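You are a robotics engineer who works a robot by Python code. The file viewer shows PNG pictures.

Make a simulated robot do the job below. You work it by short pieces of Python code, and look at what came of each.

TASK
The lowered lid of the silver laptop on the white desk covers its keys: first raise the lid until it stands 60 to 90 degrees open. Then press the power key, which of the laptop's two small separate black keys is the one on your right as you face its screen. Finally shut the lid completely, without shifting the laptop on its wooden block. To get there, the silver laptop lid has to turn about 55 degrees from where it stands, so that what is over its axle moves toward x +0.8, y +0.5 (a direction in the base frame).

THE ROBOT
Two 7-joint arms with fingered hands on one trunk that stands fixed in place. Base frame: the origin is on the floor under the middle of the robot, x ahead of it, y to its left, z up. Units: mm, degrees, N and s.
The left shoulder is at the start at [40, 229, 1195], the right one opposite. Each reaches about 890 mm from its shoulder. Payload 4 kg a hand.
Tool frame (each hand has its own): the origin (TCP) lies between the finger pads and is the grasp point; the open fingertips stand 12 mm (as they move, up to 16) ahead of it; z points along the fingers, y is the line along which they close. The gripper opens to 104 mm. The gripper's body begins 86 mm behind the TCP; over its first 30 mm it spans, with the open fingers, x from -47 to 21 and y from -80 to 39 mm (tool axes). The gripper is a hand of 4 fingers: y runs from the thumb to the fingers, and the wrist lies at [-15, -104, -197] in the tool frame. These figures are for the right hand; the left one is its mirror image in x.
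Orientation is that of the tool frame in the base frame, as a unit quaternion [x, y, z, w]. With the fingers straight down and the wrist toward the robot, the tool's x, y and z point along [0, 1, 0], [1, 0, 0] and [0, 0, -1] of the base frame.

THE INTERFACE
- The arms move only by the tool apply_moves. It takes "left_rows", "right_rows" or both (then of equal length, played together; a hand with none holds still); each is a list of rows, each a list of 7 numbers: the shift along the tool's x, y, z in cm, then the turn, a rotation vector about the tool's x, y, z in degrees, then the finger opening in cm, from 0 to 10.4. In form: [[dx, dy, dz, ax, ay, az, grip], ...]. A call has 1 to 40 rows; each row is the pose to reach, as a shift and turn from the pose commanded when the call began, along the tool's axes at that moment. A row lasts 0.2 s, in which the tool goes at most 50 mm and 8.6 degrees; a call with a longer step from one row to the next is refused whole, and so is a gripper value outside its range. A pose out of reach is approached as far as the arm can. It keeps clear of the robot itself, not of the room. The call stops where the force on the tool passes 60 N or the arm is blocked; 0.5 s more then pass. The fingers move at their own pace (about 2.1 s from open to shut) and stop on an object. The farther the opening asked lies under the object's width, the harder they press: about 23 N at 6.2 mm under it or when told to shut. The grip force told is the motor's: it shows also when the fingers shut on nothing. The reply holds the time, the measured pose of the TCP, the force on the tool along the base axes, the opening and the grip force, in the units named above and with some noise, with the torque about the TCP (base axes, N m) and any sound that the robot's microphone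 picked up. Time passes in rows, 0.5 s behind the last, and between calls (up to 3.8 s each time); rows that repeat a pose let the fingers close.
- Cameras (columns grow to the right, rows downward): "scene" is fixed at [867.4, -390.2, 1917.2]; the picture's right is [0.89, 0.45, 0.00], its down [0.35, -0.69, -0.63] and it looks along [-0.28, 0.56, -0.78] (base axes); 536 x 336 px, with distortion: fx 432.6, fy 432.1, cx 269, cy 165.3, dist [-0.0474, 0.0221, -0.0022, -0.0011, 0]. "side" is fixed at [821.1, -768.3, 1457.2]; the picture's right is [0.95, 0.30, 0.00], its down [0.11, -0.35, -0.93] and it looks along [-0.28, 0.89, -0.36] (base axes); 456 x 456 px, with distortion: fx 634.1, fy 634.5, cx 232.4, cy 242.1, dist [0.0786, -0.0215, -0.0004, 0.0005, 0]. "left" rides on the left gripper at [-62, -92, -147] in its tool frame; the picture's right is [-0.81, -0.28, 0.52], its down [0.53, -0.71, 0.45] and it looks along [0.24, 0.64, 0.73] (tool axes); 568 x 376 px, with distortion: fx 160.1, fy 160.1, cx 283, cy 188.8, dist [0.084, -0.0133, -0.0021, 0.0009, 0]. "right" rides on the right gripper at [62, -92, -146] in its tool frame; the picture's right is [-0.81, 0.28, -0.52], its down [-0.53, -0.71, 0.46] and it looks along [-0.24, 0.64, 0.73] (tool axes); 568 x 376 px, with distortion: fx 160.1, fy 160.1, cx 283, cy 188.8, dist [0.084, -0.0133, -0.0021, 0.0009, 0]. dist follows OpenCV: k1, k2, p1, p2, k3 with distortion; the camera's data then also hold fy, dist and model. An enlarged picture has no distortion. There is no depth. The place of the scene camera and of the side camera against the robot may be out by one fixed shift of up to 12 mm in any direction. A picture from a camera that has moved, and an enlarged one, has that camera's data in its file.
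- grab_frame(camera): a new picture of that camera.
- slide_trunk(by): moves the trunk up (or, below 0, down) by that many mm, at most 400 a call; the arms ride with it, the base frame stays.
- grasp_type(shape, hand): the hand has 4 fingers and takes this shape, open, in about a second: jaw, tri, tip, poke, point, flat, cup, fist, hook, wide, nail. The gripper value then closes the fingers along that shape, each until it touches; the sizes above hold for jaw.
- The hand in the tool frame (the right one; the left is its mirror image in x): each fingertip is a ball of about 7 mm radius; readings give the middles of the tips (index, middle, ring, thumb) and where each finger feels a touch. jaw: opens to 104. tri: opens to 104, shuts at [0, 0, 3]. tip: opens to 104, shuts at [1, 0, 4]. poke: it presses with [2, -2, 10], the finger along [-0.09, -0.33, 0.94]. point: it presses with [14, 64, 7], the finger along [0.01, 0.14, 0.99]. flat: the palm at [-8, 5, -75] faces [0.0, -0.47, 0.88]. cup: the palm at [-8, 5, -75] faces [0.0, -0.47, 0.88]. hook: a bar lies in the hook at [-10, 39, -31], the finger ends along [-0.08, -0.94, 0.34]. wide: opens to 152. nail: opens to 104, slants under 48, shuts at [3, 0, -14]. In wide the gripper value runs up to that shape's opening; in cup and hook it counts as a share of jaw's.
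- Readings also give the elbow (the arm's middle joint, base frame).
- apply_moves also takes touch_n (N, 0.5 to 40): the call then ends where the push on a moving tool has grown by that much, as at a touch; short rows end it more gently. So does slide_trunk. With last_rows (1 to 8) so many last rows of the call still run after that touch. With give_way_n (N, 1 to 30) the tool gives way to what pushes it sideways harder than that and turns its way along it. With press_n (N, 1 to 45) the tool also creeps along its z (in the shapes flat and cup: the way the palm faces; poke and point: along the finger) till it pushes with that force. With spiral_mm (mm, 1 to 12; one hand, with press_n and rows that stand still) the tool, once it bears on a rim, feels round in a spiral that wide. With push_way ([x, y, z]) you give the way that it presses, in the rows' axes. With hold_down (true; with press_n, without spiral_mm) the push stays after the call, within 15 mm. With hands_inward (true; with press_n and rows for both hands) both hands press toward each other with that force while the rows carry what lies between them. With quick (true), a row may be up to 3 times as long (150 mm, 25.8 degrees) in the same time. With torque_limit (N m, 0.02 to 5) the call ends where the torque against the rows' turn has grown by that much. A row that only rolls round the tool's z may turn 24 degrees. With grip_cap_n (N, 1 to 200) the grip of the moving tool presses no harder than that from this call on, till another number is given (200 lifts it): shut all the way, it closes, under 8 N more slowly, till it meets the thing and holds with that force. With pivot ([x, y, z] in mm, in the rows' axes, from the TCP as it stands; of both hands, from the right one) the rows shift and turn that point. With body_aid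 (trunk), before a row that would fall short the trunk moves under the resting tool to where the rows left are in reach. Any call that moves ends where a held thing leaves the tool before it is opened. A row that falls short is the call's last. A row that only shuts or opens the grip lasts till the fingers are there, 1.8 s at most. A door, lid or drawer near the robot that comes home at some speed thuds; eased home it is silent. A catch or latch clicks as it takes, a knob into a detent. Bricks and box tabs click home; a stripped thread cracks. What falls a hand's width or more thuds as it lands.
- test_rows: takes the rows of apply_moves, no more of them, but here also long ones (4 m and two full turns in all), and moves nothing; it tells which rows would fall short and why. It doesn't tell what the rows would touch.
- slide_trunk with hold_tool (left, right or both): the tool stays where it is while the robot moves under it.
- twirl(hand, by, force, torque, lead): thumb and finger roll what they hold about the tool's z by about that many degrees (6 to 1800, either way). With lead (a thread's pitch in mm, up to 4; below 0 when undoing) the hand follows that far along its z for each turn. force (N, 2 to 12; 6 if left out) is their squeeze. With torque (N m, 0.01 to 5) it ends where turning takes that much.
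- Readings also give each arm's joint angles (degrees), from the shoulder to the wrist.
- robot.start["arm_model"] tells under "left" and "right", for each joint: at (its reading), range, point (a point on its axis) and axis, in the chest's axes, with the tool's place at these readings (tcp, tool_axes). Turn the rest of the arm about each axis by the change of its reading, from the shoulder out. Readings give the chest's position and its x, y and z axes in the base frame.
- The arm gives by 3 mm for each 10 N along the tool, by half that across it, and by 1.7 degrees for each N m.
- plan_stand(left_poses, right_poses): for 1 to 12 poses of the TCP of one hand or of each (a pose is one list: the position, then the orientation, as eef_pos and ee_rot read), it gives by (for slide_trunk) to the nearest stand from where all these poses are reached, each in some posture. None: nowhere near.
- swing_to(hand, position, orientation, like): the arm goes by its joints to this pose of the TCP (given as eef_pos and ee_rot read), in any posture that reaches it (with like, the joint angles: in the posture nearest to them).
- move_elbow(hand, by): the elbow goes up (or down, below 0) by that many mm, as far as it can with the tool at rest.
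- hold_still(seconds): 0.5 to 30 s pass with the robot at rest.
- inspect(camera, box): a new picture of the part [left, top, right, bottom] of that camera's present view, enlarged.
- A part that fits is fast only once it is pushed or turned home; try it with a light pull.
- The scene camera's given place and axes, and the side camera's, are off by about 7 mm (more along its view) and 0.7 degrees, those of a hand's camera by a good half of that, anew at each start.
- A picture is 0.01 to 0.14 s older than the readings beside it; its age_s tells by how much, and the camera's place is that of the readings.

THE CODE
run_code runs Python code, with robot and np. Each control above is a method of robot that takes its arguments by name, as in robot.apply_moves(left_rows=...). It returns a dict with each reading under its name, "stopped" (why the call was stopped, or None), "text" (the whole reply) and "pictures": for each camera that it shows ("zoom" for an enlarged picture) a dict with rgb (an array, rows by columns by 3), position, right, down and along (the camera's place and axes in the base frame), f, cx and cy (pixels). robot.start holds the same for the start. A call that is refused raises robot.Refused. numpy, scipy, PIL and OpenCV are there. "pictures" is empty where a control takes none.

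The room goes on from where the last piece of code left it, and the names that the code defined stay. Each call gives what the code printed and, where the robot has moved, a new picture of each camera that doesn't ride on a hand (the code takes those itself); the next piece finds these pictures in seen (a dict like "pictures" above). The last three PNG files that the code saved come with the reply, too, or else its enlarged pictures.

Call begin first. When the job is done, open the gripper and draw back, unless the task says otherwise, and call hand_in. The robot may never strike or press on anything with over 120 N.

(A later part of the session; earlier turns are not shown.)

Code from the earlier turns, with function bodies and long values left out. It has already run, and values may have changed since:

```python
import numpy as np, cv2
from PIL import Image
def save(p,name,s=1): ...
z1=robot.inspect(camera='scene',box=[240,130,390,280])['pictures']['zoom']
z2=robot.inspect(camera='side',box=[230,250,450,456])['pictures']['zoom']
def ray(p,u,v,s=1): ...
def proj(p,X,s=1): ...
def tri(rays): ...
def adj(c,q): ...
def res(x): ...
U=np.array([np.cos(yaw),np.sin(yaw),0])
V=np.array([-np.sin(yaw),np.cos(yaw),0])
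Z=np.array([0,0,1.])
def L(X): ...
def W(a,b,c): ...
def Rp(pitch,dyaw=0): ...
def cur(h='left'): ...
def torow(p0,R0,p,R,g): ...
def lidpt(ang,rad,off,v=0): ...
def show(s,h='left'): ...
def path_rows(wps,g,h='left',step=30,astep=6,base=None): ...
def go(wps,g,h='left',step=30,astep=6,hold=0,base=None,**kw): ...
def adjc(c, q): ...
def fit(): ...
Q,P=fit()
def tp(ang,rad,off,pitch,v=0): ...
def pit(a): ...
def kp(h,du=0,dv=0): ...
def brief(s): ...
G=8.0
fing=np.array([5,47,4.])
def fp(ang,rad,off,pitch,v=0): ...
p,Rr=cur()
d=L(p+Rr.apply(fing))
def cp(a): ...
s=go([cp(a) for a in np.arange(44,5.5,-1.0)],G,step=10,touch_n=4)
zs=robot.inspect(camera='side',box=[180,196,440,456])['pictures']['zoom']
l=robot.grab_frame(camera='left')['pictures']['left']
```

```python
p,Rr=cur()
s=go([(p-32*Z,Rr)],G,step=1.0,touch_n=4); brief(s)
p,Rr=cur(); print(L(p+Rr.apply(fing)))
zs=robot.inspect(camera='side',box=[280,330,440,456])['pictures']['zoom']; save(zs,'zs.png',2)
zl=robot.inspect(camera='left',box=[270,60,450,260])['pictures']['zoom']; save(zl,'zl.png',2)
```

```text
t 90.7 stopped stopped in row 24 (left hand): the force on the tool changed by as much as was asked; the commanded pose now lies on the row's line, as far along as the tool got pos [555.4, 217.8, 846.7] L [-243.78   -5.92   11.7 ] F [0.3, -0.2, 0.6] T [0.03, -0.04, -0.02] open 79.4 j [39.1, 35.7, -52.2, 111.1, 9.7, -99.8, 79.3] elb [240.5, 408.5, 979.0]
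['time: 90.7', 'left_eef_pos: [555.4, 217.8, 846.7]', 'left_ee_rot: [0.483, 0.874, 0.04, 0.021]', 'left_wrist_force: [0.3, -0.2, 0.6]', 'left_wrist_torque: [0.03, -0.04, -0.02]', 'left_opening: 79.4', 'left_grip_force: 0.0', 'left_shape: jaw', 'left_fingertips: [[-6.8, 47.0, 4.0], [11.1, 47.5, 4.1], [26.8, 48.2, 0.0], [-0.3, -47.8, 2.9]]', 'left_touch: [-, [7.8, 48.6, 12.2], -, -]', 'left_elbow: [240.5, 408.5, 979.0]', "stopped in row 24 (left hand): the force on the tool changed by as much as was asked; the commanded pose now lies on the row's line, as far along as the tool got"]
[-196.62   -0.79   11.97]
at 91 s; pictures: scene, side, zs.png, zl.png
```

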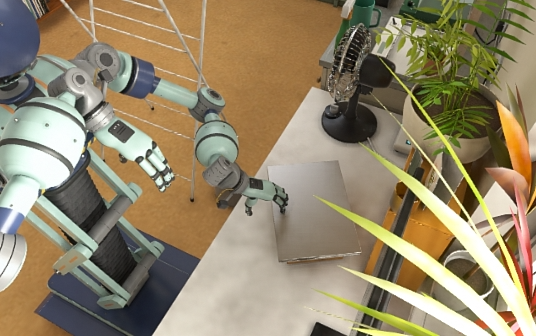

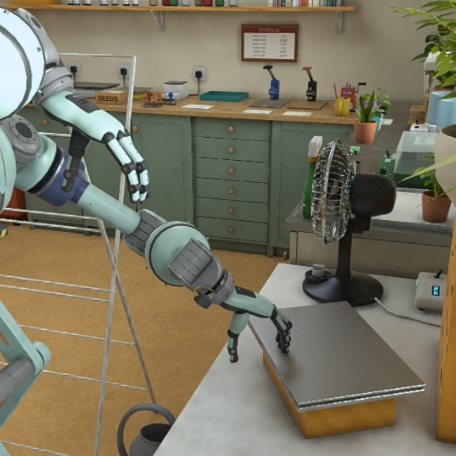

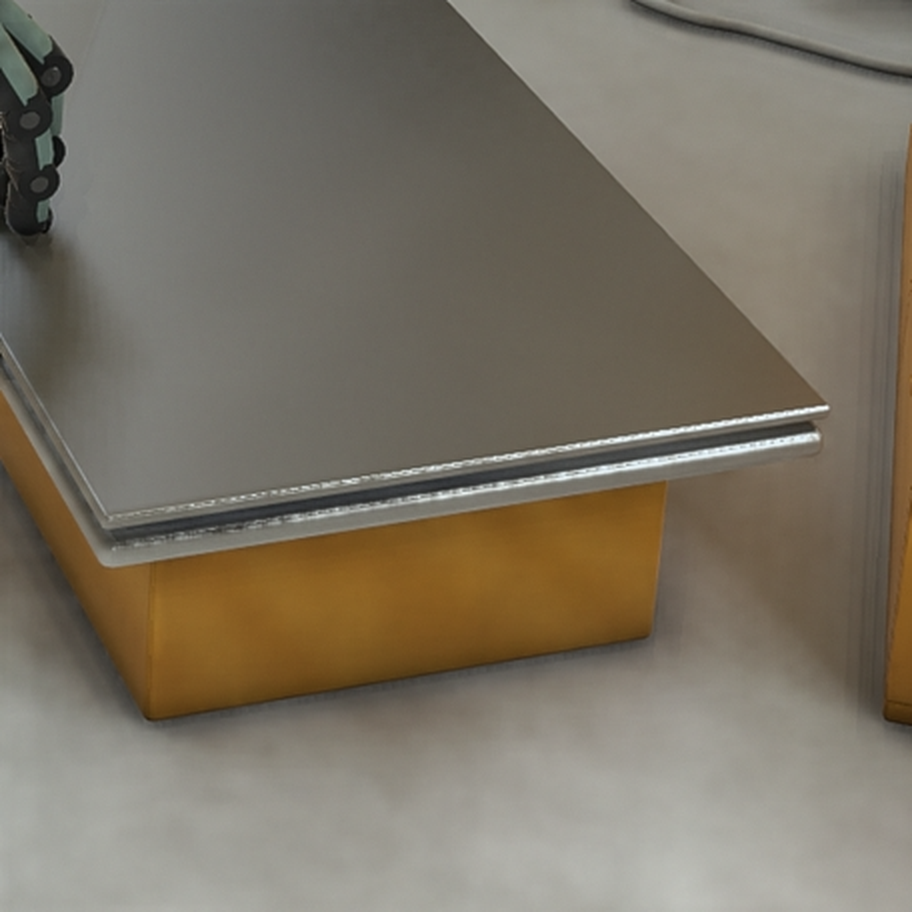

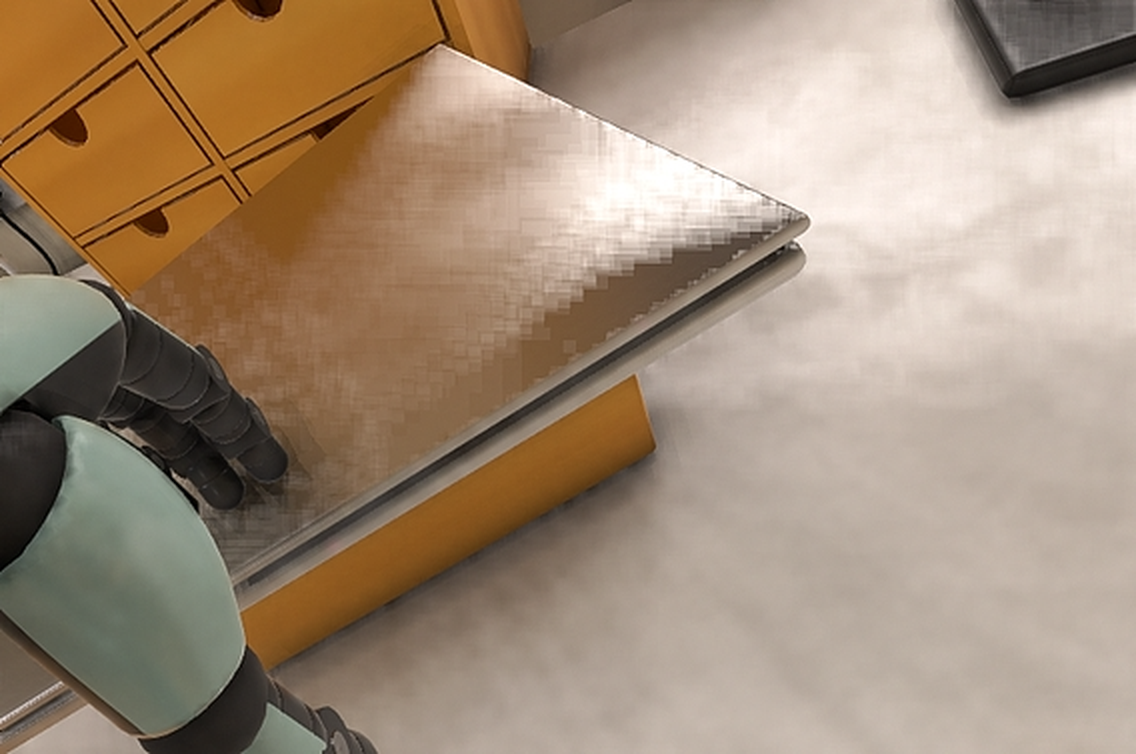

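```python
p,Rr=cur()
s=go([(p-5*Z,Rr)],G,step=0.5,touch_n=5,hold=2); brief(s)
p,Rr=cur(); print(L(p+Rr.apply(fing)))
zA=robot.inspect(camera='side',box=[280,330,440,456])['pictures']['zoom']
s=go([(p+20*Z,Rr),(p+170*Z-10*U+30*V,Rp(80,-10))],G,step=10,astep=3)
p,Rr=cur()
s=go([(p,Rr)],10.4,hold=3); brief(s)
zs=robot.inspect(camera='side',box=[280,330,440,456])['pictures']['zoom']; save(zs,'zs.png',2)
z2b=robot.inspect(camera='side',box=[230,250,450,456])['pictures']['zoom']
z1b=robot.inspect(camera='scene',box=[240,130,390,280])['pictures']['zoom']
Image.fromarray(((z2['rgb'].astype(float)+z2b['rgb'])/2).astype(np.uint8)).resize((912,912),Image.LANCZOS).save('b2.png')
Image.fromarray(((z1['rgb'].astype(float)+z1b['rgb'])/2).astype(np.uint8)).resize((1072,664),Image.LANCZOS).save('b1.png')
```

```text
t 92.7 stopped stopped in row 7 (left hand): the force on the tool changed by as much as was asked; the commanded pose now lies on the row's line, as far along as the tool got pos [554.0, 217.8, 847.5] L [-244.97   -5.17   12.5 ] F [0.5, 0.5, -0.2] T [0.03, -0.04, 0.01] open 79.8 j [39.1, 35.5, -52.2, 111.1, 9.4, -100.1, 79.3] elb [238.8, 411.3, 977.2]
['time: 92.7', 'left_eef_pos: [554.0, 217.8, 847.5]', 'left_ee_rot: [0.482, 0.875, 0.041, 0.021]', 'left_wrist_force: [0.5, 0.5, -0.2]', 'left_wrist_torque: [0.03, -0.04, 0.01]', 'left_opening: 79.8', 'left_grip_force: 0.1', 'left_shape: jaw', 'left_fingertips: [[-6.8, 47.0, 4.0], [11.1, 47.5, 4.1], [26.8, 48.2, 0.0], [-0.3, -47.8, 2.9]]', 'left_touch: [-, [7.0, 47.2, 12.1], -, -]', 'left_elbow: [238.8, 411.3, 977.2]', "stopped in row 7 (left hand): the force on the tool changed by as much as was asked; the commanded pose now lies on the row's line, as far along as the tool got"]
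[-197.82    0.08   12.85]
t 96.8 stopped None pos [531.7, 237.6, 1018.3] L [-253.38   23.43  183.3 ] F [0.9, 0.3, 0.5] T [0.0, 0.01, 0.02] open 79.8 j [50.5, 42.2, -41.2, 127.9, 25.0, -111.8, 66.6] elb [259.7, 444.3, 1042.2]
t 98.6 stopped None pos [531.6, 237.7, 1018.1] L [-253.42   23.57  183.1 ] F [-0.4, -0.3, 0.2] T [0.0, -0.03, -0.01] open 102.7 j [50.4, 42.3, -41.3, 127.9, 25.0, -111.8, 66.6] elb [259.7, 444.3, 1042.2]
['time: 98.6', 'left_eef_pos: [531.6, 237.7, 1018.1]', 'left_ee_rot: [0.559, 0.825, 0.07, 0.045]', 'left_wrist_force: [-0.4, -0.3, 0.2]', 'left_mean force: [0.03, -0.08, 0.01]', 'left_wrist_torque: [0.0, -0.03, -0.01]', 'left_opening: 102.7', 'left_grip_force: 0.0', 'left_shape: jaw', 'left_fingertips: [[-5.6, 55.7, 4.0], [11.5, 58.9, 3.0], [27.6, 60.0, -0.3], [0.7, -60.5, 2.3]]', 'left_elbow: [259.7, 444.3, 1042.2]']
at 99 s; pictures: scene, side, zs.png, b2.png, b1.png
```

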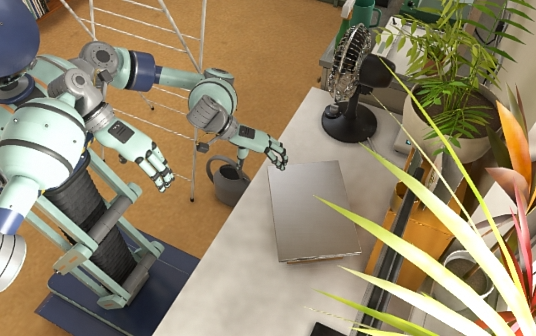

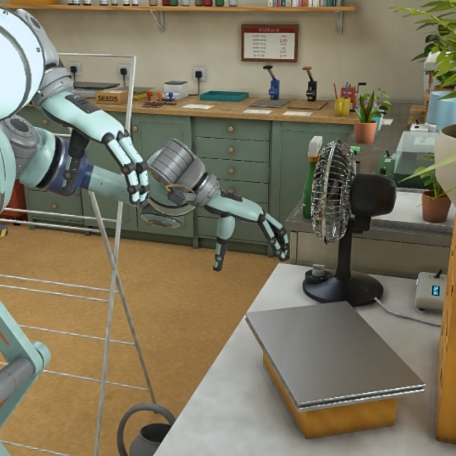

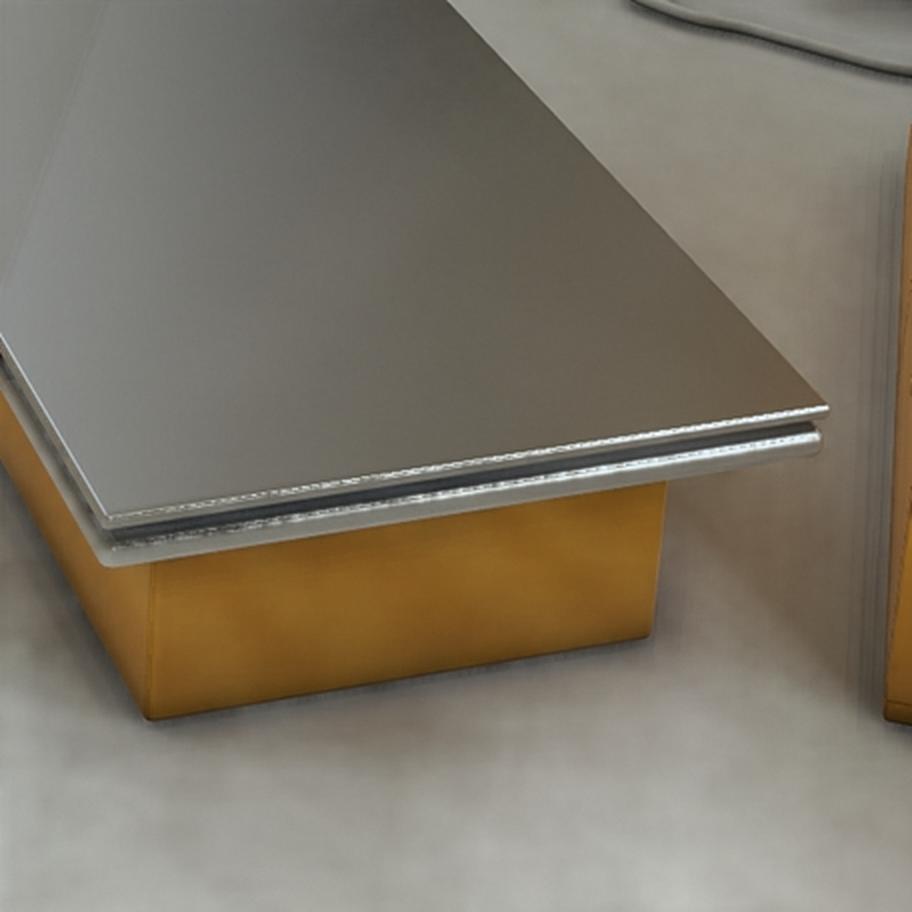

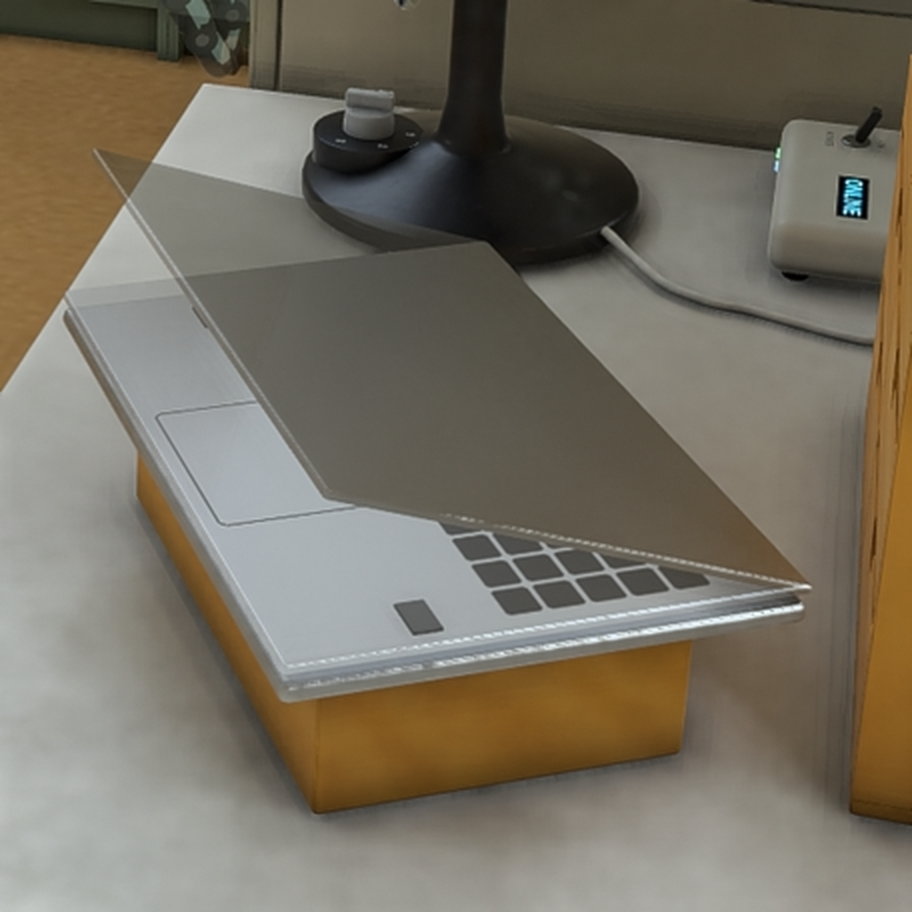

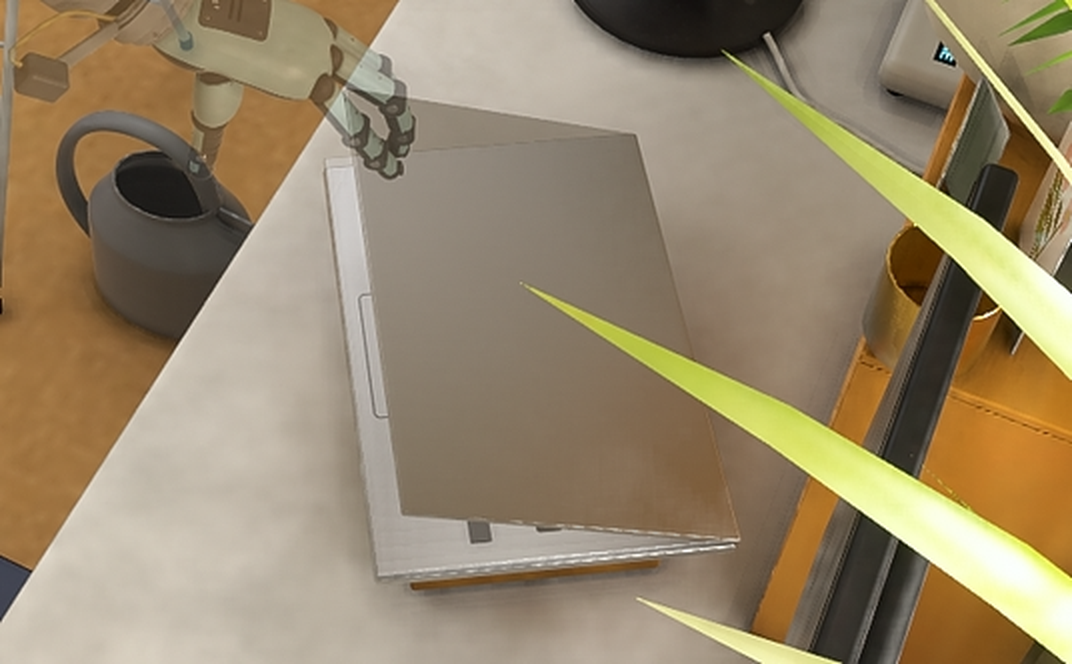

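Request:
hand_in()

```text
Handed in.
```

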